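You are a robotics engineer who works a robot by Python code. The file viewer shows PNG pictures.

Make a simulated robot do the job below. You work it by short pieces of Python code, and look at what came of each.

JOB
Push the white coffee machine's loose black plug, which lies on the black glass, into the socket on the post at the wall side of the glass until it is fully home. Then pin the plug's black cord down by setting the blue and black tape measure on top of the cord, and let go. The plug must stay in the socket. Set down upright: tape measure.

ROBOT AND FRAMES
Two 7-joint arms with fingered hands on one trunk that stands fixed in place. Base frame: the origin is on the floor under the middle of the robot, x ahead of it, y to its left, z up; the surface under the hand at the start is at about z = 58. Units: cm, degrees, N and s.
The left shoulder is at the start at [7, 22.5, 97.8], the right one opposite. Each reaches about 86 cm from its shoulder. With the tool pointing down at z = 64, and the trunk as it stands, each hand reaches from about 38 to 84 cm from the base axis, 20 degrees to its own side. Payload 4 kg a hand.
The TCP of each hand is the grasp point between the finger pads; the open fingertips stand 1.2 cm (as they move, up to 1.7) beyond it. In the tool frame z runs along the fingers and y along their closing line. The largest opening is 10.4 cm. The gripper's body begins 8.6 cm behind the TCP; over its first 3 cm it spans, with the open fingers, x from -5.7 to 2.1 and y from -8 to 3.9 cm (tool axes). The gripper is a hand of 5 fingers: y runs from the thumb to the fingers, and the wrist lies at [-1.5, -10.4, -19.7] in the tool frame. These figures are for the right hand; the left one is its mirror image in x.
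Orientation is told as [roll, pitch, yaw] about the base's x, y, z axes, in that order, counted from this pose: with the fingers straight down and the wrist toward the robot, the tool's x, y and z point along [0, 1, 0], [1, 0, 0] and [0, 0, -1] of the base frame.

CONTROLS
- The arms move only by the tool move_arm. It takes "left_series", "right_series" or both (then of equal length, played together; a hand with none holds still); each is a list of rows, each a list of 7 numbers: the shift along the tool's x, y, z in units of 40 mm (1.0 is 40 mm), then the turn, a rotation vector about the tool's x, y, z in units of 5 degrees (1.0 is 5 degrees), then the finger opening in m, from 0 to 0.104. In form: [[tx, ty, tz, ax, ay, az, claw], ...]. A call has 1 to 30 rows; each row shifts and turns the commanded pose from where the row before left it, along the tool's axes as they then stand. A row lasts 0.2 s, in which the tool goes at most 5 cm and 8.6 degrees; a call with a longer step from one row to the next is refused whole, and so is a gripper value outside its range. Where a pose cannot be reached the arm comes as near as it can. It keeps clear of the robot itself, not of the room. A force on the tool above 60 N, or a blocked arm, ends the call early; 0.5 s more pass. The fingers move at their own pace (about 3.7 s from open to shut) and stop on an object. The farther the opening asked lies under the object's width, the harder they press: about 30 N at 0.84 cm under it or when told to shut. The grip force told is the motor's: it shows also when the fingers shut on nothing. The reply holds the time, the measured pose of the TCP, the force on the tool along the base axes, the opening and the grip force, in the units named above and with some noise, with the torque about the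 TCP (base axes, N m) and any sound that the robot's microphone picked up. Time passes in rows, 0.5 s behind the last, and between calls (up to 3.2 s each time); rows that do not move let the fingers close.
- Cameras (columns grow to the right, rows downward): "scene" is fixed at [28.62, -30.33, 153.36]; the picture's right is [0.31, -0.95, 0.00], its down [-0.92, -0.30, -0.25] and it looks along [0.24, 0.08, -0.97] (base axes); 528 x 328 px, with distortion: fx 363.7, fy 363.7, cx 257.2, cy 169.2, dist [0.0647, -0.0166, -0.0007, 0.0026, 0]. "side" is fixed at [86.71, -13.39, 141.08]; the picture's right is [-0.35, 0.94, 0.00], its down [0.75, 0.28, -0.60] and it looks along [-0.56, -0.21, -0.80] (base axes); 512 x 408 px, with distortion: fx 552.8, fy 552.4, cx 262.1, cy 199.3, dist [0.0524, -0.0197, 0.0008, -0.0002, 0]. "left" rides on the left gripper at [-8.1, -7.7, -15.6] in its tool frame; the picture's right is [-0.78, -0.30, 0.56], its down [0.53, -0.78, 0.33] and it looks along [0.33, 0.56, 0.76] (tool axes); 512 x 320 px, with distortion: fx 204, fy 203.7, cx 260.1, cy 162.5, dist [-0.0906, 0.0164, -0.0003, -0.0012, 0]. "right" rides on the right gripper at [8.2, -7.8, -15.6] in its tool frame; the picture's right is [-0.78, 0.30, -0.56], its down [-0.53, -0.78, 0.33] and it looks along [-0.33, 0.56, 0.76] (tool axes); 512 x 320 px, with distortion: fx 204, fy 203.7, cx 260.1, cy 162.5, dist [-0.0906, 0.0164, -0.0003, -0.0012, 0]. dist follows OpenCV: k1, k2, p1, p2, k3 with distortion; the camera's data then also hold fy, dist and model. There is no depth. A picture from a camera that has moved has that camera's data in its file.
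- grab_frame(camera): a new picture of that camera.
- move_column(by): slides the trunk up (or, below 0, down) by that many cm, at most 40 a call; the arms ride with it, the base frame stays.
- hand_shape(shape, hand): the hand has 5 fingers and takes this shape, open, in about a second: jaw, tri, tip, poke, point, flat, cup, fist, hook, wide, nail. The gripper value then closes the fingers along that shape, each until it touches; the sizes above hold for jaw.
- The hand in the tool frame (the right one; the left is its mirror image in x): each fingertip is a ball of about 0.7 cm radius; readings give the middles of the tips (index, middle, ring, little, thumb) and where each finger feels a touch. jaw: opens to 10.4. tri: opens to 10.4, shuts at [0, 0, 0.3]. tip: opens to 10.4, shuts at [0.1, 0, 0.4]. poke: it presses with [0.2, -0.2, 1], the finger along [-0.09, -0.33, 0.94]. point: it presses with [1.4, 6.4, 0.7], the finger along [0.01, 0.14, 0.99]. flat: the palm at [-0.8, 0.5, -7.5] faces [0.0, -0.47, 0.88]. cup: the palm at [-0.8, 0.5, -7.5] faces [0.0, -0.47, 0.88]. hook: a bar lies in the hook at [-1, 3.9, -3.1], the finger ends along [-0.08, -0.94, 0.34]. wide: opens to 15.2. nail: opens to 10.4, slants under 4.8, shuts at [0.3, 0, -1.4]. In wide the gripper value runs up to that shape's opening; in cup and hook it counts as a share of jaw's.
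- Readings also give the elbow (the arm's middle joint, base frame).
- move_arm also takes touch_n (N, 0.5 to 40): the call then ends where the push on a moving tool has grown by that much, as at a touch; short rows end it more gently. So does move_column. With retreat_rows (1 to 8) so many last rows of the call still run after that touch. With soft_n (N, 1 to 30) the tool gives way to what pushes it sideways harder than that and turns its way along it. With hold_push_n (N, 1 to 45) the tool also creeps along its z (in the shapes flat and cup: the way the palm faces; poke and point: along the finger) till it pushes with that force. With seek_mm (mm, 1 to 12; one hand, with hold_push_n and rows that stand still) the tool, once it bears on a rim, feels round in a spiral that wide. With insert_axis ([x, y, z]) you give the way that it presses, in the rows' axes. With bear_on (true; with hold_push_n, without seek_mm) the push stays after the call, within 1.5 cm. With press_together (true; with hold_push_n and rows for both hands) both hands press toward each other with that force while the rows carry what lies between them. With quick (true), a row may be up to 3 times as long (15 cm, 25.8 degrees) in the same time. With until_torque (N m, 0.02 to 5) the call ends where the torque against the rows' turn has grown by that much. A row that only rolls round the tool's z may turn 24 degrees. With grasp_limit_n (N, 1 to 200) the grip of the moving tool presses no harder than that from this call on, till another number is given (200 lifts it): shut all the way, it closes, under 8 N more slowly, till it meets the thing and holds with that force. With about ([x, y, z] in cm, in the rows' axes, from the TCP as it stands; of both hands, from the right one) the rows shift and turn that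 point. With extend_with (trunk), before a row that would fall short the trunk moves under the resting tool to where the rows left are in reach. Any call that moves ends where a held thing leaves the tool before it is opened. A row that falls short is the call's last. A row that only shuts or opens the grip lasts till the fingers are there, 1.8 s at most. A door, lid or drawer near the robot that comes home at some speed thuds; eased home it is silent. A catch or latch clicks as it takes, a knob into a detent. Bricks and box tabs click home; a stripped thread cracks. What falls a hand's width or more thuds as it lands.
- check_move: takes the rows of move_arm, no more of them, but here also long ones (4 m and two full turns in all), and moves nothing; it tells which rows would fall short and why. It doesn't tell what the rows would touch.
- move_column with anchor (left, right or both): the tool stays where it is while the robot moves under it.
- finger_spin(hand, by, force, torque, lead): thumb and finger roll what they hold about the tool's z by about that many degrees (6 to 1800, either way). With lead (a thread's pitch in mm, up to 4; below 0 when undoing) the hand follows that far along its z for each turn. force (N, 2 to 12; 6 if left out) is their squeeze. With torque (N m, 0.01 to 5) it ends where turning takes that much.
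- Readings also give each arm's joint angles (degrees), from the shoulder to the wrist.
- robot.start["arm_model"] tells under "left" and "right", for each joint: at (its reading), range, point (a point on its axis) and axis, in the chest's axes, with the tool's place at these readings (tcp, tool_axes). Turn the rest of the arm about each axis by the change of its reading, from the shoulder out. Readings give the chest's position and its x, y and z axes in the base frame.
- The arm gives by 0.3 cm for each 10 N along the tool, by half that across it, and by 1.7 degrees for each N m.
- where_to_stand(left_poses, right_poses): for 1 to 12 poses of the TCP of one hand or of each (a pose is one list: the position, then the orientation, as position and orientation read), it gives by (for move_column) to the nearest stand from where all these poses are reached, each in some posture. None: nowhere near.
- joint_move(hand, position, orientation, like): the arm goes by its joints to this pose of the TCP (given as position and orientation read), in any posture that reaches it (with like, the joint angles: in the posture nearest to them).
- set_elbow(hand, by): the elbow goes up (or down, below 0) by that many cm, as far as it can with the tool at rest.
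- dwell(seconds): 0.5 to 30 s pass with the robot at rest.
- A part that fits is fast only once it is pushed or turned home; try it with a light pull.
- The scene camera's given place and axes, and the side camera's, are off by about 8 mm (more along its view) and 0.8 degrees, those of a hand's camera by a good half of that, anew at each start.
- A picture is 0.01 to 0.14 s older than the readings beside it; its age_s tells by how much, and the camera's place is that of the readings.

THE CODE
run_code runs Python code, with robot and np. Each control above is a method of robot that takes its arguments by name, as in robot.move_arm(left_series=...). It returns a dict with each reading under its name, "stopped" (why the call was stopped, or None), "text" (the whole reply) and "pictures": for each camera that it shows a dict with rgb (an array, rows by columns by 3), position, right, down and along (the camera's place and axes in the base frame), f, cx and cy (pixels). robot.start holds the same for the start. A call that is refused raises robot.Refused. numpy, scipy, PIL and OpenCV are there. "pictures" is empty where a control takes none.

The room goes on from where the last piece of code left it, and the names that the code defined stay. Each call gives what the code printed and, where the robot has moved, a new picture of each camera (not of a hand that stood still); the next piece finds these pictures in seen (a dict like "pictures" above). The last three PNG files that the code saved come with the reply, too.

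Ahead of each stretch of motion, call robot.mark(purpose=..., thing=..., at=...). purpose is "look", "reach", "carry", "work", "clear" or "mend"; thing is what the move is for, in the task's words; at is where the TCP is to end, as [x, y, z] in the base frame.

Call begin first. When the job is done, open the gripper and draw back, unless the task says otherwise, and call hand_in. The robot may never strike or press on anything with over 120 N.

Request:
begin()

```text
The code runs in /workdir/runs/start0.
t: 0.0
left_position: [47.68, -4.76, 96.95]
left_orientation: [0.0, 0.0, -0.1]
left_wrist_force: [0.4, -0.2, 0.4]
left_wrist_torque: [-0.02, 0.01, 0.0]
left_width: 10.36
left_grasp_force: 0.0
left_shape: jaw
left_fingertips: [[-0.55, 5.85, 0.36], [1.06, 5.85, 0.41], [2.75, 5.97, 0.03], [4.27, 5.68, -1.89], [-0.02, -5.89, 0.18]]
left_joint angles: [97.5, 6.7, -63.3, 100.8, 62.6, -115.2, 80.9]
left_elbow: [39.63, 24.59, 102.92]
right_position: [40.75, -45.49, 97.75]
right_orientation: [0.0, 0.0, 0.1]
right_wrist_force: [0.0, 0.6, 0.6]
right_wrist_torque: [0.01, -0.02, -0.04]
right_width: 10.4
right_grasp_force: 0.0
right_shape: jaw
right_fingertips: [[0.65, 5.84, 0.3], [-1.08, 5.9, 0.45], [-2.8, 5.9, -0.09], [-4.29, 5.67, -1.94], [0.03, -5.89, 0.23]]
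right_joint angles: [2.8, 86.4, 39.7, 112.0, 89.3, -96.2, 19.7]
right_elbow: [8.39, -55.26, 96.8]
trunk travel left (down, up): [-47.3, 46.7]
chest position: [0.01, -0.11, 97.84]
chest axes: [[1.0, 0.0002, -0.0001], [-0.0002, 1.0, 0.0002], [0.0001, -0.0002, 1.0]]
at 0 s; pictures: scene, right, left, side
```

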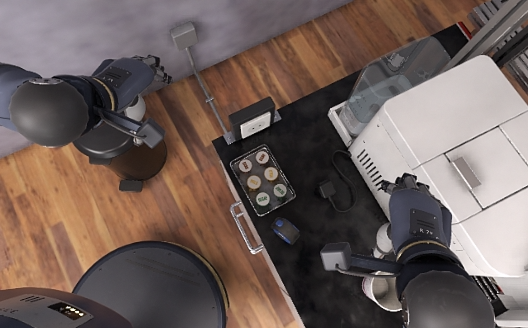

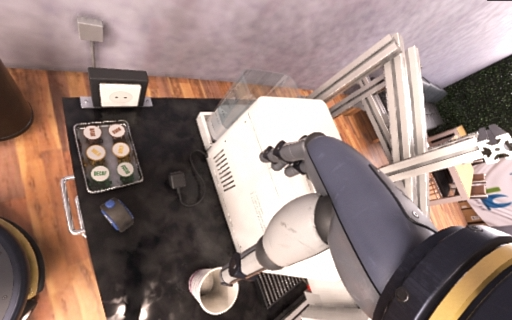

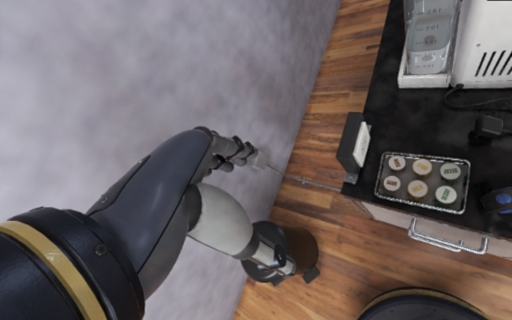

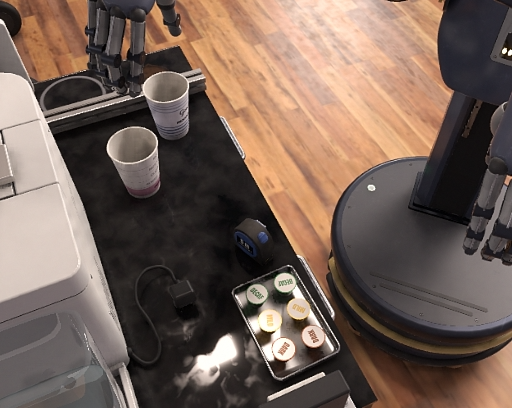

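```python
import cv2, json
from PIL import Image
S=robot.start
print(S.keys())
P0=S['pictures']
for k,v in P0.items():
    print(k,{a:(b if a!='rgb' else b.shape) for a,b in v.items()})
print(S['arm_model'])
def crop(p,box,s=6,name='c.png',gamma=1.0,grid=10):
    im=p['rgb'] if isinstance(p,dict) else p
    x0,y0,x1,y1=box
    c=np.asarray(im)[y0:y1,x0:x1].astype(np.float32)/255
    c=(np.clip(c,0,1)**gamma*255).astype(np.uint8)
    c=cv2.resize(c,None,fx=s,fy=s,interpolation=cv2.INTER_CUBIC)
    c=np.ascontiguousarray(c)
    if grid:
        for x in range((x0+grid-1)//grid*grid,x1,grid):
            X=int((x-x0+.5)*s); cv2.line(c,(X,0),(X,6),(255,255,0),1); cv2.putText(c,str(x),(X-10,18),0,0.35,(255,255,0),1)
        for y in range((y0+grid-1)//grid*grid,y1,grid):
            Y=int((y-y0+.5)*s); cv2.line(c,(0,Y),(6,Y),(255,255,0),1); cv2.putText(c,str(y),(8,Y+4),0,0.35,(255,255,0),1)
    if name: Image.fromarray(c).save(name)
    return c
crop(P0['scene'],(200,80,400,260),5,'a.png',0.6)
crop(P0['side'],(110,200,380,408),4,'b.png',0.6)
crop(P0['right'],(55,55,255,245),5,'c.png',0.7);
```

```text
dict_keys(['stopped', 'text', 't', 'left_position', 'left_orientation', 'left_wrist_force', 'left_wrist_torque', 'left_width', 'left_grasp_force', 'left_shape', 'left_fingertips', 'left_joint angles', 'left_elbow', 'right_position', 'right_orientation', 'right_wrist_force', 'right_wrist_torque', 'right_width', 'right_grasp_force', 'right_shape', 'right_fingertips', 'right_joint angles', 'right_elbow', 'trunk travel left (down, up)', 'chest position', 'chest axes', 'pictures', 'arm_model'])
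scene {'position': array([ 28.62, -30.33, 153.36]), 'right': array([ 0.3135, -0.9496,  0.    ]), 'down': array([-0.9196, -0.3036, -0.2494]), 'along': array([ 0.2369,  0.0782, -0.9684]), 'f': 363.7, 'cx': 257.2, 'cy': 169.2, 'fy': 363.7, 'dist': array([ 0.0647, -0.0166, -0.0007,  0.0026,  0.    ]), 'model': 'radial', 'age_s': 0.048, 'rgb': (328, 528, 3)}
right {'position': array([ 32.96, -37.21, 113.55]), 'right': array([ 0.2975, -0.7755,  0.5569]), 'down': array([-0.7758, -0.5363, -0.3325]), 'along': array([ 0.5566, -0.333 , -0.7611]), 'f': 204.0, 'cx': 260.1, 'cy': 162.5, 'fy': 203.7, 'dist': array([-0.0906,  0.0164, -0.0003, -0.0012,  0.    ]), 'model': 'radial', 'age_s': 0.023, 'rgb': (320, 512, 3)}
left {'position': array([ 39.85, -12.96, 112.4 ]), 'right': array([-0.2965, -0.7759, -0.5568]), 'down': array([-0.7778,  0.5345, -0.3305]), 'along': array([ 0.554 ,  0.3351, -0.7621]), 'f': 204.0, 'cx': 260.1, 'cy': 162.5, 'fy': 203.7, 'dist': array([-0.0906,  0.0164, -0.0003, -0.0012,  0.    ]), 'model': 'radial', 'age_s': 0.016, 'rgb': (320, 512, 3)}
side {'position': array([ 86.71, -13.39, 141.08]), 'right': array([-0.3535,  0.9354,  0.    ]), 'down': array([ 0.7478,  0.2826, -0.6008]), 'along': array([-0.562 , -0.2124, -0.7994]), 'f': 552.8, 'cx': 262.1, 'cy': 199.3, 'fy': 552.4, 'dist': array([ 0.0524, -0.0197,  0.0008, -0.0002,  0.    ]), 'model': 'radial', 'age_s': 0.101, 'rgb': (408, 512, 3)}
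{'left': {'at': [97.49, 6.69, -63.33, 100.82, 62.58, -115.17, 80.86], 'range': [[-66.0, 170.0], [-23.0, 147.0], [-147.0, 147.0], [2.0, 144.0], [-164.0, 164.0], [-115.0, 115.0], [-172.0, 172.0]], 'point': [[6.99, 15.52, 0.0], [6.99, 22.52, 0.0], [16.73, 23.67, 1.29], [39.57, 24.59, 5.2], [40.12, 15.62, 9.85], [37.15, -3.21, 18.84], [40.46, -3.21, 14.44]], 'axis': [[0.0, -1.0, 0.0002], [-0.1305, 0.0002, 0.9915], [-0.9847, -0.1166, -0.1296], [0.1684, -0.4459, -0.8791], [0.1409, 0.8936, -0.4262], [-0.7884, -0.1591, -0.5942], [-0.6018, -0.0001, 0.7986]], 'slides': [False, False, False, False, False, False, False], 'tcp': [47.6, -4.71, -0.89], 'tool_axes': [[-0.0002, 1.0, 0.0], [1.0, 0.0002, 0.0], [0.0, 0.0, -1.0]]}, 'right': {'at': [2.83, 86.37, 39.67, 112.0, 89.26, -96.17, 19.72], 'range': [[-66.0, 170.0], [-23.0, 147.0], [-147.0, 147.0], [2.0, 144.0], [-164.0, 164.0], [-115.0, 115.0], [-172.0, 172.0]], 'point': [[6.99, -15.48, 0.01], [6.99, -22.48, 0.01], [7.02, -32.36, -0.61], [8.56, -55.49, -0.72], [15.89, -54.04, 6.1], [30.27, -46.94, 19.78], [33.59, -46.94, 15.39]], 'axis': [[0.0, -1.0, 0.0002], [-0.9988, 0.0, -0.0495], [0.0031, -0.998, -0.0631], [-0.6756, -0.0486, 0.7356], [0.6824, 0.3365, 0.649], [0.2704, -0.941, 0.2037], [0.6019, 0.0001, -0.7986]], 'slides': [False, False, False, False, False, False, False], 'tcp': [40.72, -45.45, 0.06], 'tool_axes': [[-0.001, 1.0, -0.0007], [1.0, 0.001, 0.0001], [0.0001, -0.0007, -1.0]]}}
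at 0 s; pictures: a.png, b.png, c.png
```

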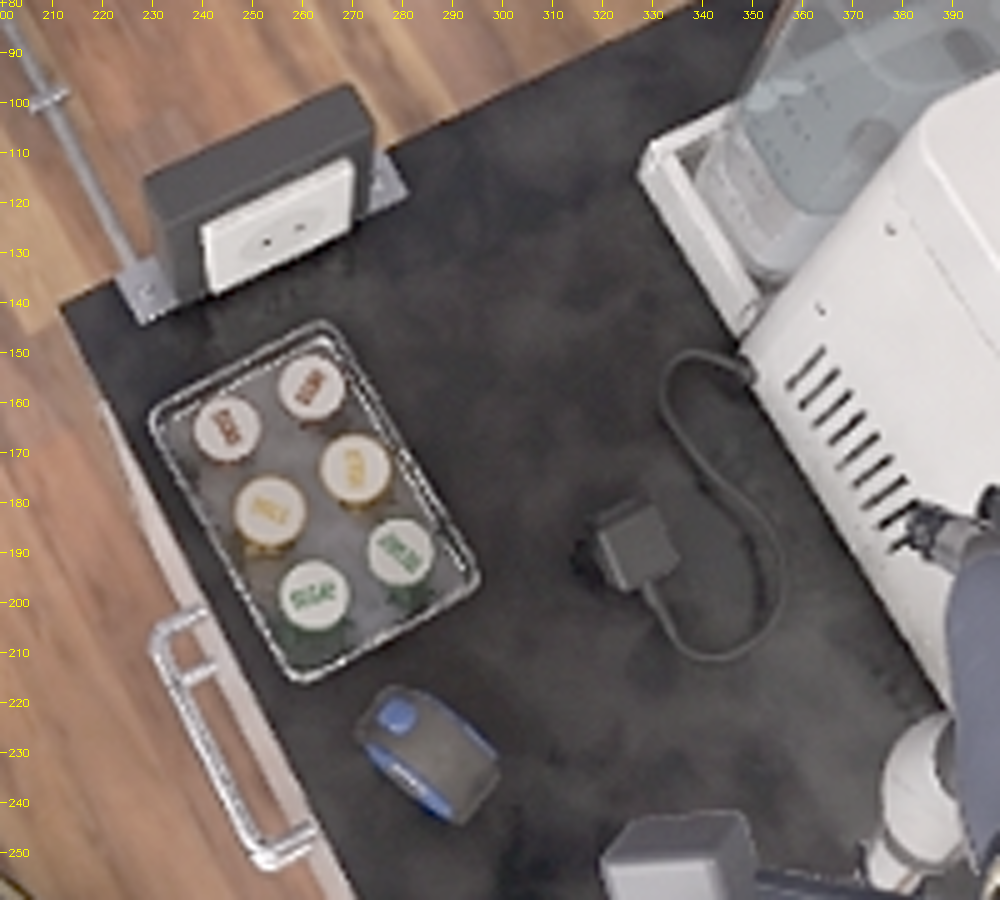

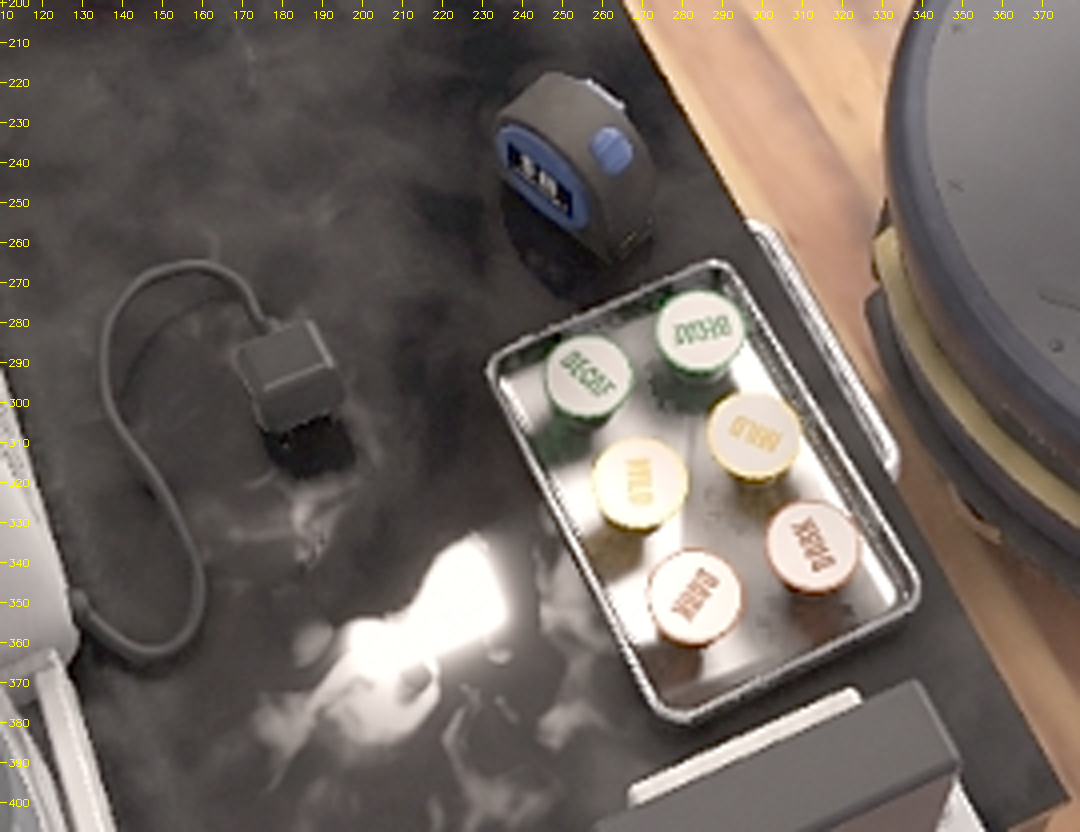

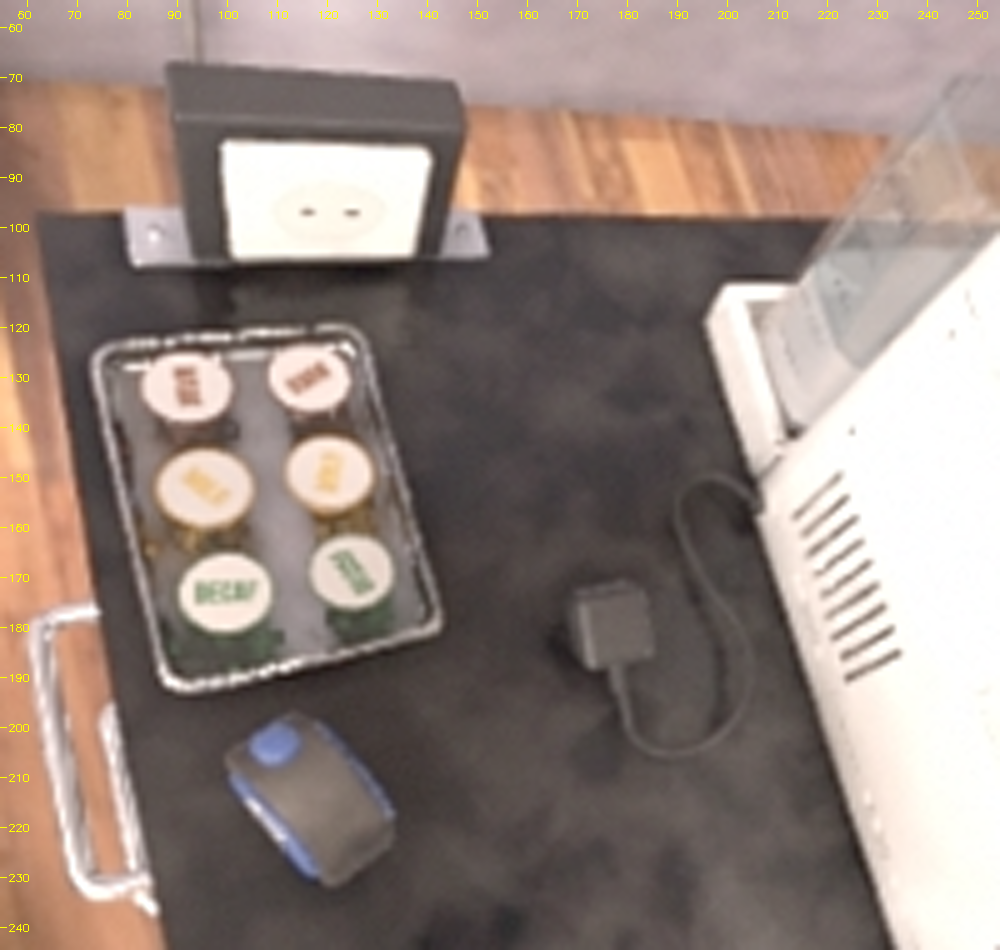

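```python
def avg(cam,n=8):
    ims=[];p=None
    for i in range(n):
        p=robot.grab_frame(camera=cam)['pictures'][cam]
        ims.append(p['rgb'].astype(np.float32))
    q=dict(p); q['rgb']=np.mean(ims,0); return q
A={c:avg(c,10) for c in ['scene','side','right','left']}
def stretch(p,box,s,lo,hi,name=None,grid=5,gamma=1.0):
    im=np.clip((np.asarray(p['rgb'],dtype=np.float32)-lo)/(hi-lo),0,1)*255
    return crop(im,box,s,name,gamma,grid)
a=stretch(A['scene'],(305,168,345,208),14,0,70)
b=stretch(A['side'],(160,274,200,314),14,0,90)
c=stretch(A['right'],(157,160,197,200),14,0,90)
d=stretch(A['left'],(470,105,510,145),14,0,60)
Image.fromarray(np.vstack([np.hstack([a,b]),np.hstack([c,d])])).save('a.png')
crop(A['left'],(320,70,512,260),5,'b.png',0.6);
```

```text
at 0 s; pictures: a.png, b.png
```

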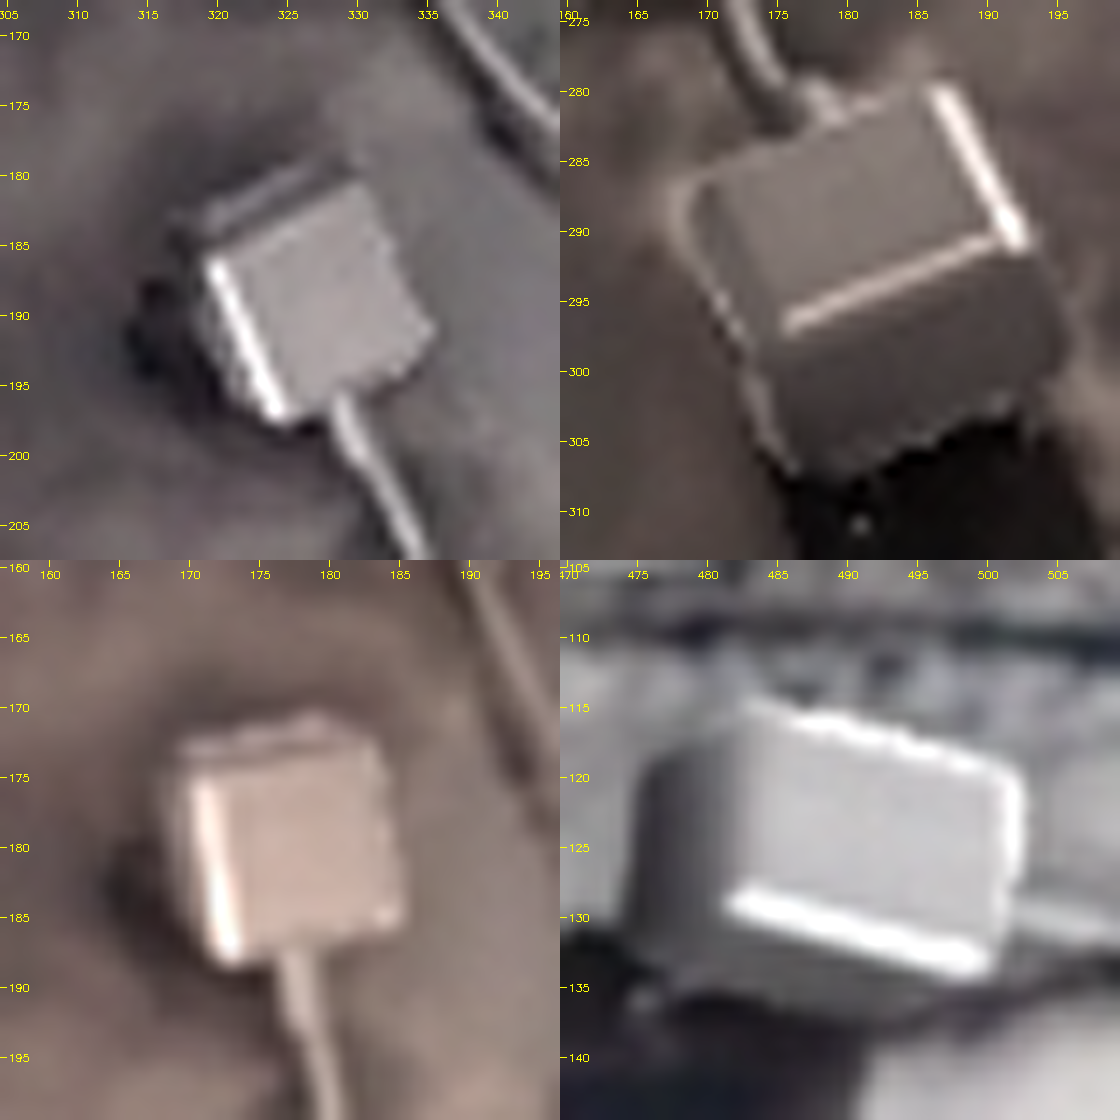

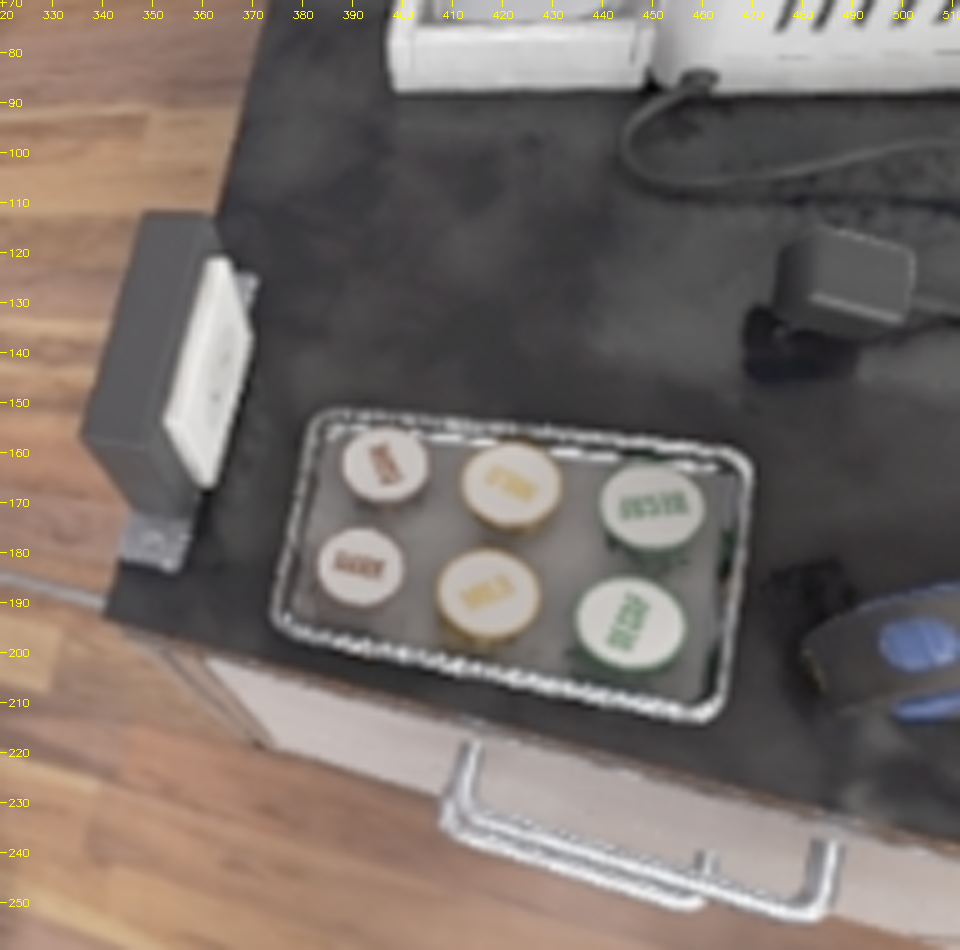

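```python
from scipy.spatial.transform import Rotation as Rot
from scipy.optimize import least_squares
np.set_printoptions(precision=2,suppress=True,linewidth=150)
def Kof(p): return np.array([[p['f'],0,p['cx']],[0,p['fy'],p['cy']],[0,0,1.]])
def Rof(p):
    R=np.array([p['right'],p['down'],p['along']]).T
    u,_,vt=np.linalg.svd(R); return u@vt
def proj(p,X):
    X=np.atleast_2d(np.array(X,float)); c=(X-p['position'])@Rof(p)
    x=c[:,0]/c[:,2];y=c[:,1]/c[:,2];k1,k2,p1,p2,k3=p['dist'];r2=x*x+y*y
    f=1+k1*r2+k2*r2*r2
    xd=x*f+2*p1*x*y+p2*(r2+2*x*x);yd=y*f+p1*(r2+2*y*y)+2*p2*x*y
    return np.c_[p['f']*xd+p['cx'],p['fy']*yd+p['cy']]
def ray(p,uv):
    n=cv2.undistortPointsIter(np.array([[uv]],float),Kof(p),np.array(p['dist'],float),None,None,(3,100,1e-9))[0,0]
    d=Rof(p)@np.array([n[0],n[1],1]); return d/np.linalg.norm(d)
def onz(p,uv,z):
    d=ray(p,uv); return p['position']+d*(z-p['position'][2])/d[2]
def tri(obs):
    M=np.zeros((3,3));b=np.zeros(3)
    for p,uv in obs:
        d=ray(p,uv);Q=np.eye(3)-np.outer(d,d);M+=Q;b+=Q@p['position']
    X=np.linalg.solve(M,b)
    r=least_squares(lambda X:np.concatenate([proj(p,X)[0]-uv for p,uv in obs]),X)
    return r.x,r.fun
# capsule lid centres by blob
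def blobc(p,uv,r):
    im=p['rgb'].mean(2); s=8
    x0=int(uv[0]-r-3);y0=int(uv[1]-r-3);n=int(2*r+7)
    c=cv2.resize(p['rgb'][y0:y0+n,x0:x0+n].astype(np.float32),None,fx=s,fy=s,interpolation=cv2.INTER_CUBIC)
    return c
caps={'scene':[(245,165),(261.5,156.7),(253.5,181.3),(270.5,173),(262.3,198.3),(279.6,189.8)],
'side':[(312.7,336.2),(283.3,348.5),(298,308.3),(269.3,320.5),(284.6,282.5),(256.5,293.8)],
'right':[(91.8,131.8),(116.3,130.2),(95.2,152),(120.4,149.2),(99.4,173.2),(124.8,168.8)],
'left':[(391.5,182.8),(396.5,162.5),(417.3,188.3),(421.8,166.7),(445.6,194.2),(449.8,170.9)]}
for i in range(6):
    print(tri([(A[c],caps[c][i]) for c in caps]))
crop(A['scene'],(205,90,300,220),8,'a.png',0.7,5)
crop(A['right'],(58,60,160,200),8,'b.png',0.9,5)
crop(A['side'],(225,255,385,408),7,'c.png',0.7,5);
```

```text
(array([ 51.74, -18.45,  60.35]), array([-2.99, -2.1 , -0.98, -0.79,  2.2 ,  0.85, -0.47,  1.75]))
(array([ 55.24, -22.02,  60.4 ]), array([-2.59, -1.79, -1.05, -0.65,  1.78,  0.67, -0.36,  1.59]))
(array([ 48.13, -22.03,  60.39]), array([-3.03, -1.68, -0.94, -0.87,  2.5 ,  0.65, -0.56,  1.69]))
(array([ 51.69, -25.61,  60.29]), array([-2.87, -1.64, -1.16, -0.69,  1.92,  0.65, -0.35,  1.47]))
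(array([ 44.54, -25.6 ,  60.36]), array([-3.16, -1.59, -1.26, -0.89,  2.47,  0.38, -0.48,  1.86]))
(array([ 48.12, -29.19,  60.37]), array([-3.09, -1.73, -1.41, -0.76,  2.05,  0.55, -0.3 ,  1.66]))
at 0 s; pictures: a.png, b.png, c.png
```

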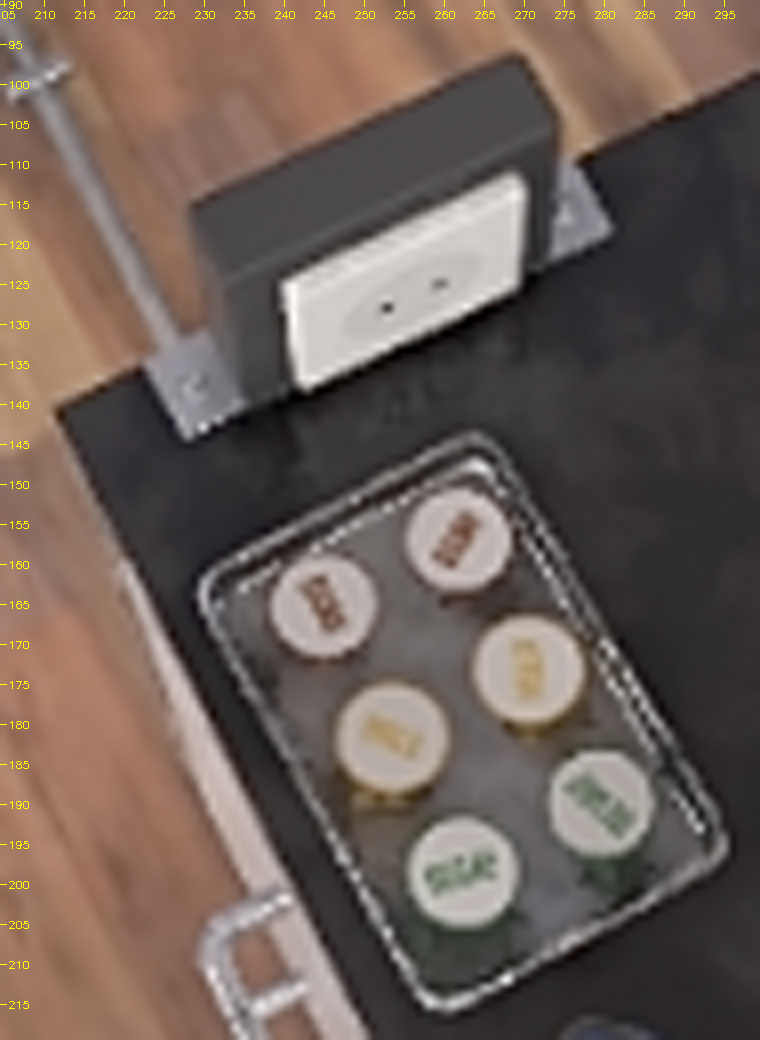

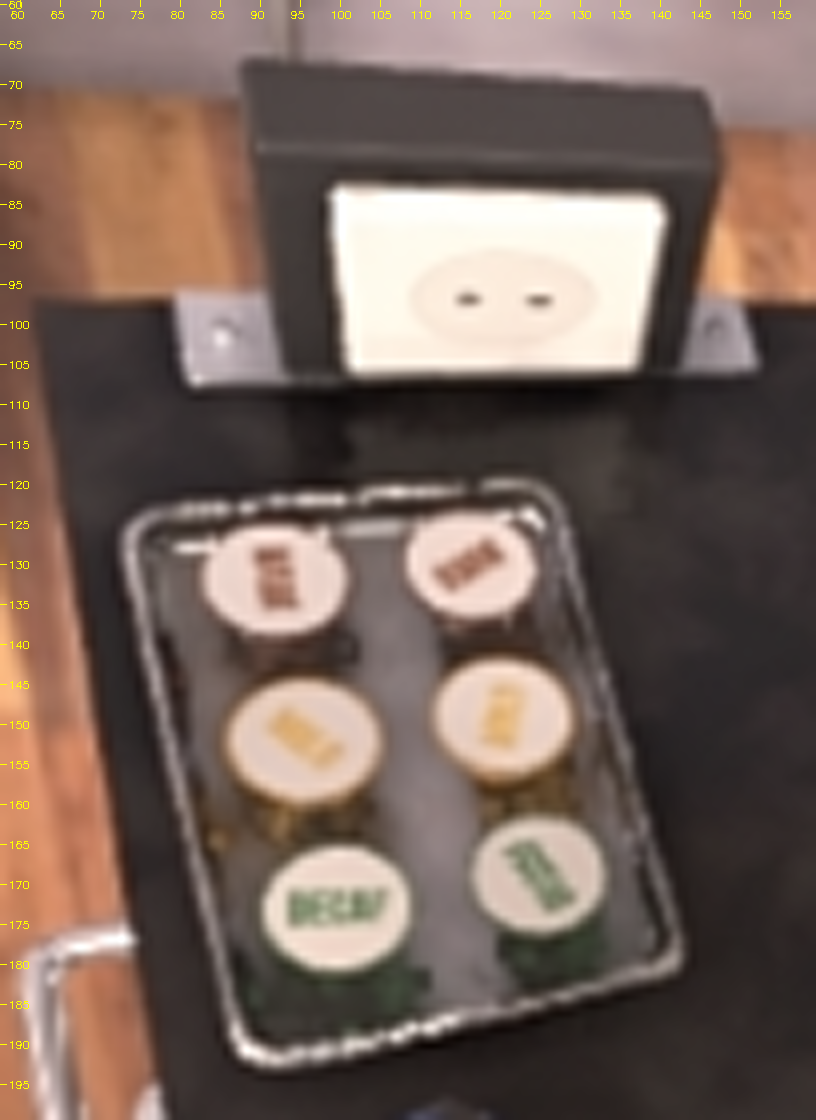

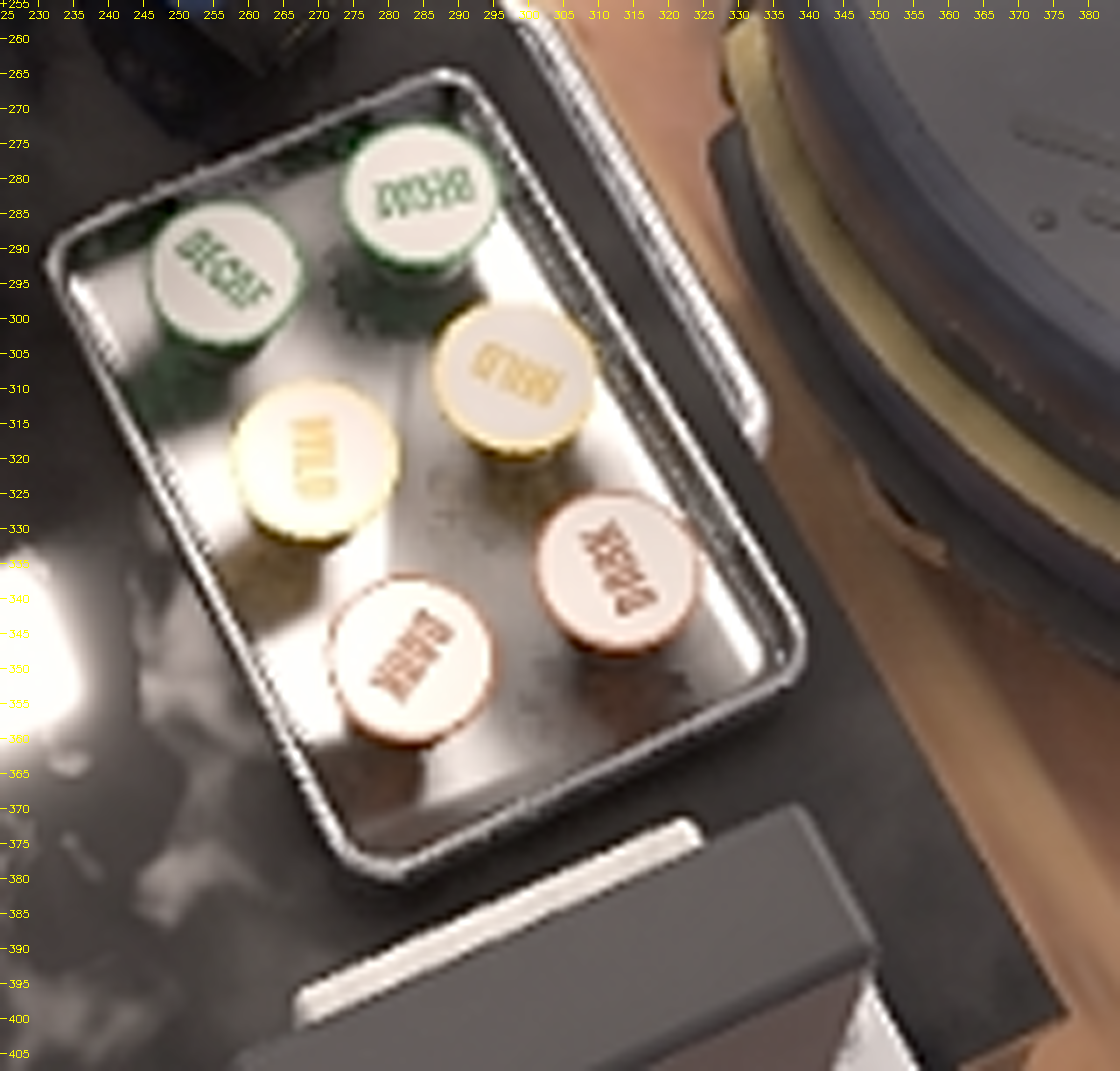

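```python
OBS={}
for i in range(6): OBS['cap%d'%i]={c:caps[c][i] for c in caps}
OBS['corner']={'scene':(211.3,141),'side':(377,399.5),'right':(62,97.3),'left':(340,192.5)}
OBS['pFL']={'scene':(232.2,124),'side':(338.5,369.7),'right':(89.3,78.3)}
OBS['pBL']={'scene':(228.2,115.2),'side':(349.3,390.3),'right':(87.7,67.2),'left':(335.8,156.8)}
OBS['pBR']={'scene':(269.3,96.2),'right':(145.3,71),'left':(348.3,112)}
OBS['pFR']={'scene':(274.3,104.5),'right':(147.5,80),'left':(361.5,112.3)}
OBS['h1']={'scene':(252.8,127.9),'right':(116,96.8),'left':(362.2,148.5)}
OBS['h2']={'scene':(259.4,125),'right':(124.8,97),'left':(364.8,141)}
OBS['btn']={'scene':(278.8,222.6),'side':(262.3,237),'right':(109.4,203),'left':(503,198)}
OBS['fL']={'side':(322.7,371.3),'scene':(240.2,126),'right':(99,84.3)}
OBS['fR']={'side':(266.7,396.5),'scene':(270,113),'right':(140.6,85.5),'left':(364.5,121.3)}
OBS['footL']={'scene':(228,144.6),'right':(81.3,107.8),'left':(355,183.8)}
OBS['footR']={'scene':(281.3,118.5),'right':(152.5,105.8),'left':(371.2,124.3)}
OBS['tank']={'scene':(330,108.3),'right':(199,111.5)}
VIEW={c:(A[c],c) for c in A}
def corr(p,d):
    q=dict(p);R=Rof(p);q['position']=p['position']+R@d[:3]
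    R=R@Rot.from_rotvec(np.radians(d[3:])).as_matrix()
    q['right'],q['down'],q['along']=R.T;return q
CN=['scene','side','right','left']
KNOWN=[]  # (view, uv, X, sigma px)
def BA(extra=None,verbose=True):
    names=[n for n in OBS if len(OBS[n])>1]
    X0=[tri([(VIEW[v][0],uv) for v,uv in OBS[n].items()])[0] for n in names]
    sig={'scene':[.45,.45,.8,.46,.46,.46],'side':[.45,.45,.8,.46,.46,.46],'right':[.27,.27,.45,.28,.28,.28],'left':[.27,.27,.45,.28,.28,.28]}
    def f(x):
        D={c:x[6*i:6*i+6] for i,c in enumerate(CN)}
        V={v:corr(p,D[c]) for v,(p,c) in VIEW.items()}
        X=dict(zip(names,x[24:].reshape(-1,3)))
        r=[D[c]/sig[c] for c in CN]
        for n in names:
            for v,uv in OBS[n].items(): r.append((proj(V[v],X[n])[0]-uv)/0.5)
        for v,uv,Xk,s in KNOWN: r.append((proj(V[v],Xk)[0]-uv)/s)
        zc=[X['cap%d'%i][2] for i in range(6)]; r.append((zc-np.mean(zc))/0.03)
        if extra: r.append(np.array(extra(X)))
        return np.concatenate(r)
    s=least_squares(f,np.r_[np.zeros(24),np.ravel(X0)],loss='soft_l1')
    D={c:s.x[6*i:6*i+6] for i,c in enumerate(CN)};X=dict(zip(names,s.x[24:].reshape(-1,3)))
    if verbose:
        print(D,np.sqrt(np.mean(s.fun**2)))
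        for n in names: print(n,X[n],np.concatenate([proj(corr(VIEW[v][0],D[VIEW[v][1]]),X[n])[0]-uv for v,uv in OBS[n].items()]))
    return D,X
del OBS['tank']
D,X=BA()
C={c:corr(A[c],D[c]) for c in CN}
pl={'FL':{'scene':(319.6,186.2),'side':(192.5,290.5),'right':(170.8,175.2),'left':(482,128.7)},
'BL':{'scene':(324.4,197.3),'side':(186.8,279.8),'right':(172.6,188.2),'left':(499.7,134)},
'BR':{'scene':(335.3,191.3),'side':(168.3,287),'right':(185,185.5),'left':(502.2,120)},
'FR':{'scene':(330.2,180.6),'side':(174,297.5),'right':(183,173),'left':(483,114.7)}}
for k,o in pl.items(): print(k,tri([(C[c],uv) for c,uv in o.items()]))
print('root',tri([(C['scene'],(349.5,155)),(C['side'],(128.5,350.5)),(C['right'],(206.5,155)),(C['left'],(459.7,85))]))
```

```text
{'scene': array([-0.16,  0.04, -0.03,  0.39, -0.28,  0.45]), 'side': array([ 0.11,  0.01,  0.32,  0.19, -0.24,  0.05]), 'right': array([ 0.18, -0.02,  0.52, -0.02,  0.06,  0.03]), 'left': array([-0.05,  0.08, -0.11, -0.1 ,  0.01,  0.01])} 0.446419678408597
cap0 [ 51.76 -18.64  60.86] [-0.01 -0.03  0.03 -0.04  0.03  0.04 -0.03 -0.04]
cap1 [ 55.21 -22.16  60.86] [ 0.2   0.25  0.01  0.17 -0.16 -0.04  0.04 -0.02]
cap2 [ 48.17 -22.17  60.86] [ 0.    0.29  0.16 -0.03  0.25  0.08 -0.2  -0.09]
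cap3 [ 51.69 -25.7   60.86] [-0.03  0.14  0.04 -0.11 -0.07 -0.11 -0.04 -0.31]
cap4 [ 44.61 -25.69  60.86] [-0.08  0.23 -0.05 -0.13  0.14 -0.07 -0.2  -0.01]
cap5 [ 48.15 -29.24  60.86] [-0.19  0.03 -0.12  0.   -0.01  0.09 -0.06 -0.04]
corner [56.38 -7.15 57.74] [ 0.17 -0.47 -0.36  0.02 -0.26 -0.04 -0.08  0.8 ]
pFL [ 58.55 -13.53  69.07] [ 0.58  0.87  0.08  0.09 -0.06 -0.38]
pBL [ 60.61 -11.56  69.03] [-0.22  0.1  -0.27 -0.02  0.1  -0.15 -0.18  0.26]
pBR [ 68.85 -19.72  68.87] [-0.18 -0.4  -0.04  0.1   0.27  0.01]
pFR [ 66.67 -21.74  69.26] [-0.05  0.45 -0.01  0.1  -0.34 -0.33]
h1 [ 61.34 -17.7   63.67] [-0.13 -0.27  0.1  -0.02  0.23  0.18]
h2 [ 62.53 -19.16  63.9 ] [-0.05 -0.17  0.13 -0.1   0.18  0.25]
btn [ 39.68 -31.44  64.13] [-0.16 -0.3  -0.1   0.08 -0.01  0.03  0.13  0.11]
fL [ 59.12 -15.35  68.21] [ 0.72 -0.02  0.46  0.21  0.5  -0.04]
fR [ 64.84 -21.24  68.17] [ 0.05 -0.    0.   -0.36 -0.31  0.45  0.04 -0.29]
footL [ 56.75 -11.76  57.52] [-0.37 -0.21 -0.06  0.24  0.14 -0.27]
footR [ 68.34 -23.8   58.4 ] [ 0.25 -0.13 -0.13 -0.08  0.07  0.17]
FL (array([ 51.91, -38.6 ,  62.33]), array([-0.34, -0.25, -0.11,  0.25, -0.14, -0.18,  0.51,  0.09]))
BL (array([ 49.79, -40.73,  60.76]), array([-0.24,  0.13,  0.27,  0.43, -0.  , -0.15,  0.48, -0.27]))
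BR (array([ 51.99, -43.02,  60.76]), array([-0.25,  0.78,  0.06,  0.17, -0.07, -0.2 , -0.04, -0.52]))
FR (array([ 54.11, -40.74,  62.42]), array([-0.45, -0.23, -0.12,  0.51, -0.19, -0.7 ,  1.04,  0.27]))
root (array([ 63.38, -44.05,  60.05]), array([-0.18, -1.19,  0.04,  0.11,  0.03,  0.21,  0.77,  0.49]))
at 0 s; pictures: none, as the robot has not moved
```

```python
W=np.array([1,1,0])/2**.5;U=np.array([1,-1,0])/2**.5;Z=np.array([0,0,1.])
TB=np.array([U,W,Z]).T
def T(X): return np.asarray(X)@TB   # base -> (u,w,z)
def B(*a): return TB@np.array(a if len(a)==3 else a[0],float)
for n in X: print(n,T(X[n]))
PL={k:tri([(C[c],uv) for c,uv in o.items()])[0] for k,o in pl.items()}
for k in PL: print(k,T(PL[k]))
for z in (58,58.3): print('dot',T(onz(C['side'],(181,311),z)),T(onz(C['left'],(475.5,136),z)))
print('cup1',T(tri([(C['side'],(132.5,145)),(C['right'],(219,292))])[0]))
print('cup2',T(onz(C['side'],(166,87),69)))
print('tray', [T(tri([(C['scene'],a),(C['side'],b),(C['right'],c)])[0]) for a,b,c in [((264.5,144),(278,379),(125.5,120.5)),((295,196),(232,291),(142,180))]])
R0=np.array([[0,1,0],[1,0,0],[0,0,-1.]]).T
def o2R(o): return Rot.from_euler('xyz',o,degrees=True).as_matrix()@R0
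def R2o(R): return Rot.from_matrix(R@R0.T).as_euler('xyz',degrees=True)
def rot(ax,deg): return Rot.from_rotvec(np.array(ax,float)/np.linalg.norm(ax)*np.radians(deg)).as_matrix()
def Rlean(beta,yaw=-45):  # beta>0: fingers point toward the wall
    return rot(Z,yaw+45)@rot(U,beta)@o2R([0,0,-45])
def pose(r,h='right'): return np.array(r[h+'_position']),o2R(r[h+'_orientation'])
from scipy.spatial.transform import Slerp
from scipy.interpolate import PchipInterpolator
def path(p0,Rs,g0,wps,v=3.0,w=6.0,n=None,ease=True):
    ps=[np.array(p0)]+[np.array(a[0]) for a in wps];RR=[Rs]+[a[1] for a in wps];gs=[g0]+[a[2] for a in wps]
    d=[max(np.linalg.norm(ps[i+1]-ps[i])/v,np.degrees(Rot.from_matrix(RR[i].T@RR[i+1]).magnitude())/w,1e-3) for i in range(len(wps))]
    s=np.r_[0,np.cumsum(d)]
    if n is None: n=max(1,int(np.ceil(s[-1]*(1.3 if ease else 1))))
    t=np.linspace(0,1,n+1)
    if ease: t=0.4*t+0.6*(3*t*t-2*t**3)
    t=np.clip(t*s[-1],0,s[-1])
    P=PchipInterpolator(s,np.array([T(p) for p in ps]))(t)@TB.T;Q=Slerp(s,Rot.from_matrix(RR))(t).as_matrix();G=np.interp(t,s,gs)
    rows=[]
    for i in range(n):
        rows.append([float(x) for x in np.r_[Q[i].T@(P[i+1]-P[i])/4,np.degrees(Rot.from_matrix(Q[i].T@Q[i+1]).as_rotvec())/5,G[i+1]]])
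    return rows
p0,Rs=pose(S)
print(T(Rlean(40)[:,2]))
for al in (5,15,25):
    rows=path(p0,Rs,.1,[(B(65.5,11,68),Rlean(-al),.06)],n=8)+path(B(65.5,11,68),Rlean(-al),.06,[(B(65.5,8.5,60.7),Rlean(-al),.06)],n=3)+path(B(65.5,8.5,60.7),Rlean(-al),.03,[(B(63,17,68),Rlean(20),.03),(B(56.8,29.3,63.8),Rlean(62-al),.03)],n=12)
    print(al,robot.check_move(right_series=rows)['text'])
```

```text
cap0 [49.78 23.42 60.86]
cap1 [54.71 23.37 60.86]
cap2 [49.74 18.38 60.86]
cap3 [54.73 18.38 60.86]
cap4 [49.71 13.37 60.86]
cap5 [54.72 13.37 60.86]
corner [44.92 34.81 57.74]
pFL [50.97 31.83 69.07]
pBL [51.03 34.69 69.03]
pBR [62.63 34.74 68.87]
pFR [62.52 31.77 69.26]
h1 [55.89 30.86 63.67]
h2 [57.76 30.67 63.9 ]
btn [50.29  5.82 64.13]
fL [52.66 30.95 68.21]
fR [60.87 30.84 68.17]
footL [48.44 31.82 57.52]
footR [65.16 31.49 58.4 ]
FL [64.    9.41 62.33]
BL [64.01  6.4  60.76]
BR [67.18  6.35 60.76]
FR [67.06  9.45 62.42]
dot [66.56  9.77 58.  ] [64.46  9.59 58.  ]
dot [66.57  9.92 58.3 ] [64.31  9.64 58.3 ]
cup1 [ 64.47 -18.49  68.87]
cup2 [ 54.3  -30.26  69.  ]
tray [array([57.22, 26.68, 59.44]), array([57.85, 10.39, 59.11])]
[-0.    0.64 -0.77]
5 right hand would fall short: row 19, 20, 21, 22, 23 (row 19: joint 1, 7 at its end (1 is at the shoulder); short by 1.1 cm and 3.0 degrees; another posture of the arm reaches the last pose; with extend_with the robot looks for a place from which the rows are in reach)
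right fingertips at the last pose, as now bent (base frame): [[65.4, -23.2, 64.2], [64.9, -23.8, 62.7], [64.0, -24.7, 61.5], [62.1, -26.3, 61.3], [56.8, -15.2, 63.8]]
15 right hand would fall short: row 11, 20, 21, 22, 23 (row 11: joint 1, 2 at its end (1 is at the shoulder); short by 1.2 cm and 0.0 degrees; another posture of the arm reaches the last pose; with extend_with the robot looks for a place from which the rows are in reach)
right fingertips at the last pose, as now bent (base frame): [[65.4, -23.1, 64.1], [64.7, -23.9, 62.8], [63.7, -25.0, 61.8], [61.8, -26.5, 62.0], [56.8, -15.2, 63.7]]
25 right hand would fall short: row 9, 10, 11, 12, 21, 22, 23 (row 9: joint 1, 2 at its end (1 is at the shoulder); short by 1.0 cm and 0.0 degrees; another posture of the arm reaches the last pose; with extend_with the robot looks for a place from which the rows are in reach)
right fingertips at the last pose, as now bent (base frame): [[65.5, -23.1, 64.0], [64.6, -24.1, 62.9], [63.5, -25.2, 62.2], [61.7, -26.7, 62.8], [56.8, -15.2, 63.7]]
at 0 s; pictures: scene, side
```

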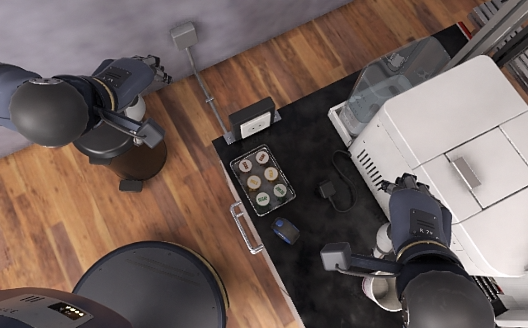

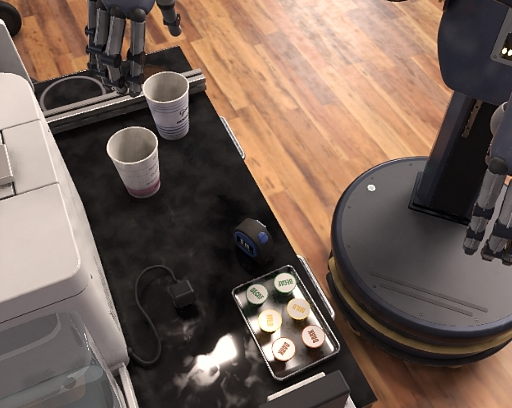

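```python
AM=S['arm_model']
def FK(q,h='right',cz=97.84):
    m=AM[h];R=np.eye(3);t=np.zeros(3);pts=[]
    for i in range(7):
        a=np.array(m['axis'][i]);p=np.array(m['point'][i]);pts.append(R@p+t)
        Ri=rot(a,q[i]-m['at'][i]);t=R@(p-Ri@p)+t;R=R@Ri
    c=np.array([0,0,cz])
    return R@np.array(m['tcp'])+t+c,R@np.array(m['tool_axes']).T,np.array(pts)+c
def IK(p,R,q0,h='right',cz=97.84,reg=1e-3):
    lo,hi=np.array(AM[h]['range']).T
    def f(q):
        a,b,_=FK(q,h,cz);return np.r_[a-p,np.degrees(Rot.from_matrix(b@R.T).as_rotvec())*.5,(q-q0)*reg]
    s=least_squares(f,np.clip(q0,lo+.01,hi-.01),bounds=(lo,hi),max_nfev=60)
    return s.x,np.linalg.norm(s.fun[:6]),min((s.x-lo).min(),(hi-s.x).min())
rng=np.random.default_rng(0);lo,hi=np.array(AM['right']['range']).T
def sols(p,R,cz=97.84,n=25):
    out=[]
    for i in range(n):
        q,e,m=IK(p,R,rng.uniform(lo,hi),cz=cz)
        if e<.05: out.append((q,m))
    out.sort(key=lambda a:(a[0][5]>0,a[0][0]))
    for q,m in out: print(np.round(q),round(m),'elbow',T(FK(q,cz=cz)[2][3]).round(), 'wrist',T(FK(q,cz=cz)[2][5]).round())
print('pick');sols(B(65.5,8.5,60.7),Rlean(-15))
print('ins');sols(B(56.8,29.3,63.8),Rlean(47))
print(T(p0),T(S['right_elbow']),T([7,-22.5,97.8]))
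```

```text
pick
[ 18.  20.  -5.  98. -15. -98.  37.] 17 elbow [ 37. -11.  69.] wrist [55. 12. 80.]
[ 19.   3.  11.  98. -31. -91.  20.] 24 elbow [31. -3. 67.] wrist [55. 12. 80.]
[ 32. -23.  41.  98. -53. -70.  -3.] 0 elbow [25. 10. 72.] wrist [55. 12. 80.]
[ 45.  54. -60.  98.  26. -94.  79.] 21 elbow [ 50. -18.  84.] wrist [55. 12. 80.]
[ 101.   47. -140.   98.   53.  -69.  108.] 7 elbow [ 54. -11. 101.] wrist [55. 12. 80.]
[ 104.  -19.  145.   98.  -15.   -2. -112.] 2 elbow [ 36.  18. 104.] wrist [55. 12. 80.]
[ 104.  -19.  145.   98.    0.   -2. -128.] 2 elbow [ 36.  18. 104.] wrist [55. 12. 80.]
[ 105.   43. -147.   98.   56.  -65.  111.] 0 elbow [ 53.  -9. 103.] wrist [55. 12. 80.]
[  24.  -11.   25.   98.  137.   82. -172.] 0 elbow [28.  3. 69.] wrist [55. 12. 80.]
[  49.   55.  -67.   98. -152.   93.  -98.] 12 elbow [ 51. -18.  85.] wrist [55. 12. 80.]
[  69.   57.  -94.   98. -142.   86.  -88.] 22 elbow [ 53. -17.  91.] wrist [55. 12. 80.]
[  84.   55. -114.   98. -136.   80.  -82.] 28 elbow [ 53. -15.  95.] wrist [55. 12. 80.]
[  87.   54. -118.   98. -134.   79.  -80.] 29 elbow [ 54. -15.  96.] wrist [55. 12. 80.]
[101. -22. 140.  98. 117.   5. 119.] 1 elbow [ 34.  19. 102.] wrist [55. 12. 80.]
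[103. -21. 142.  98. 129.   3. 106.] 2 elbow [ 35.  18. 103.] wrist [55. 12. 80.]
[ 105.  -18.  147.   98. -141.    3.   12.] 0 elbow [ 36.  17. 104.] wrist [55. 12. 80.]
[ 105.  -18.  147.   98. -141.    3.   12.] 0 elbow [ 36.  17. 104.] wrist [55. 12. 80.]
ins
[  9.  15. -12. 106.   1. -57.  80.] 38 elbow [ 32. -12.  67.] wrist [46. 14. 76.]
[  9.  16. -12. 106.   1. -57.  81.] 38 elbow [ 32. -12.  67.] wrist [46. 14. 76.]
[ 23.  40. -41. 106.   2. -56. 115.] 38 elbow [ 43. -17.  74.] wrist [46. 14. 76.]
[ 43.  50. -70. 106.   2. -56. 137.] 35 elbow [ 49. -17.  82.] wrist [46. 14. 76.]
[ 51.  51. -79. 106.   2. -55. 143.] 29 elbow [ 50. -16.  84.] wrist [46. 14. 76.]
[ 58.  52. -89. 106.   2. -55. 150.] 22 elbow [ 52. -15.  86.] wrist [46. 14. 76.]
[ 66.  51. -99. 106.   2. -55. 156.] 16 elbow [ 52. -14.  88.] wrist [46. 14. 76.]
[  73.   50. -109.  106.    2.  -55.  162.] 10 elbow [ 53. -13.  91.] wrist [46. 14. 76.]
[60.98 -3.35 97.75] [ 45.01 -33.14  96.8 ] [ 20.86 -10.96  97.8 ]
at 0 s; pictures: none, as the robot has not moved
```

```python
q0=np.array(S['right_joint angles'])
hov=B(65.3,9.5,69);Rh=Rlean(-6)
qh,e,m=IK(hov,Rh,np.array([40,55,-50,105,25,-90,80.]));print(qh,e,m)
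for t in np.linspace(0,1,11):
    p,R,pts=FK(q0+(qh-q0)*t)
    print(T(p).round(1),'finger',T(p+R@[0,7.4,0]).round(1),'cam',T(p+R@[8.2,-7.8,-15.6]).round(1),'elbow',T(pts[3]).round(1),R2o(R).round())
print('machine top corner',T(tri([(C['scene'],(384,105)),(C['right'],(262,97))])[0]))
print('root',T([63.38,-44.05,60.05]))
```

```text
[ 43.73  58.11 -47.16 107.69  31.1  -97.47  77.07] 3.051958167411697e-05 17.52732947019534
[60.9 -3.4 97.9] finger [66.1  1.9 97.9] cam [ 49.6  -3.1 113.5] elbow [ 45.3 -33.2  97.1] [-0.  0.  0.]
[62.6 -3.4 94.4] finger [68.5  1.1 94. ] cam [ 52.4  -1.6 110.6] elbow [ 45.5 -32.8  95.4] [ 2.  3. -8.]
[64.  -3.1 90.8] finger [70.3  0.6 90.1] cam [ 54.9   0.1 107.5] elbow [ 45.8 -32.2  93.7] [  3.   6. -14.]
[65.  -2.5 87.2] finger [71.6  0.5 86.2] cam [ 56.9   1.9 104.2] elbow [ 46.2 -31.3  92.1] [  3.   8. -21.]
[65.6 -1.6 83.8] finger [72.5  0.8 82.5] cam [ 58.5   4.  100.8] elbow [ 46.7 -30.3  90.6] [  2.  10. -26.]
[66.  -0.3 80.5] finger [73.1  1.4 79.1] cam [59.6  6.3 97.4] elbow [ 47.2 -29.   89.3] [  1.  11. -31.]
[66.2  1.3 77.5] finger [73.3  2.4 76.1] cam [60.1  8.8 94.2] elbow [ 47.7 -27.6  88.1] [ -1.  11. -36.]
[66.1  3.1 74.8] finger [73.4  3.8 73.5] cam [60.1 11.4 91.1] elbow [ 48.3 -26.   87.1] [ -2.  10. -39.]
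[65.9  5.1 72.4] finger [73.3  5.4 71.5] cam [59.7 14.  88.3] elbow [ 48.8 -24.2  86.3] [ -4.   7. -42.]
[65.7  7.2 70.5] finger [73.   7.3 70. ] cam [58.8 16.7 85.8] elbow [ 49.4 -22.4  85.7] [ -5.   4. -44.]
[65.3  9.5 69. ] finger [72.7  9.5 69. ] cam [57.5 19.3 83.7] elbow [ 49.9 -20.4  85.3] [ -6.  -0. -45.]
machine top corner [76.21 14.39 88.7 ]
root [75.96 13.67 60.05]
at 0 s; pictures: none, as the robot has not moved
```

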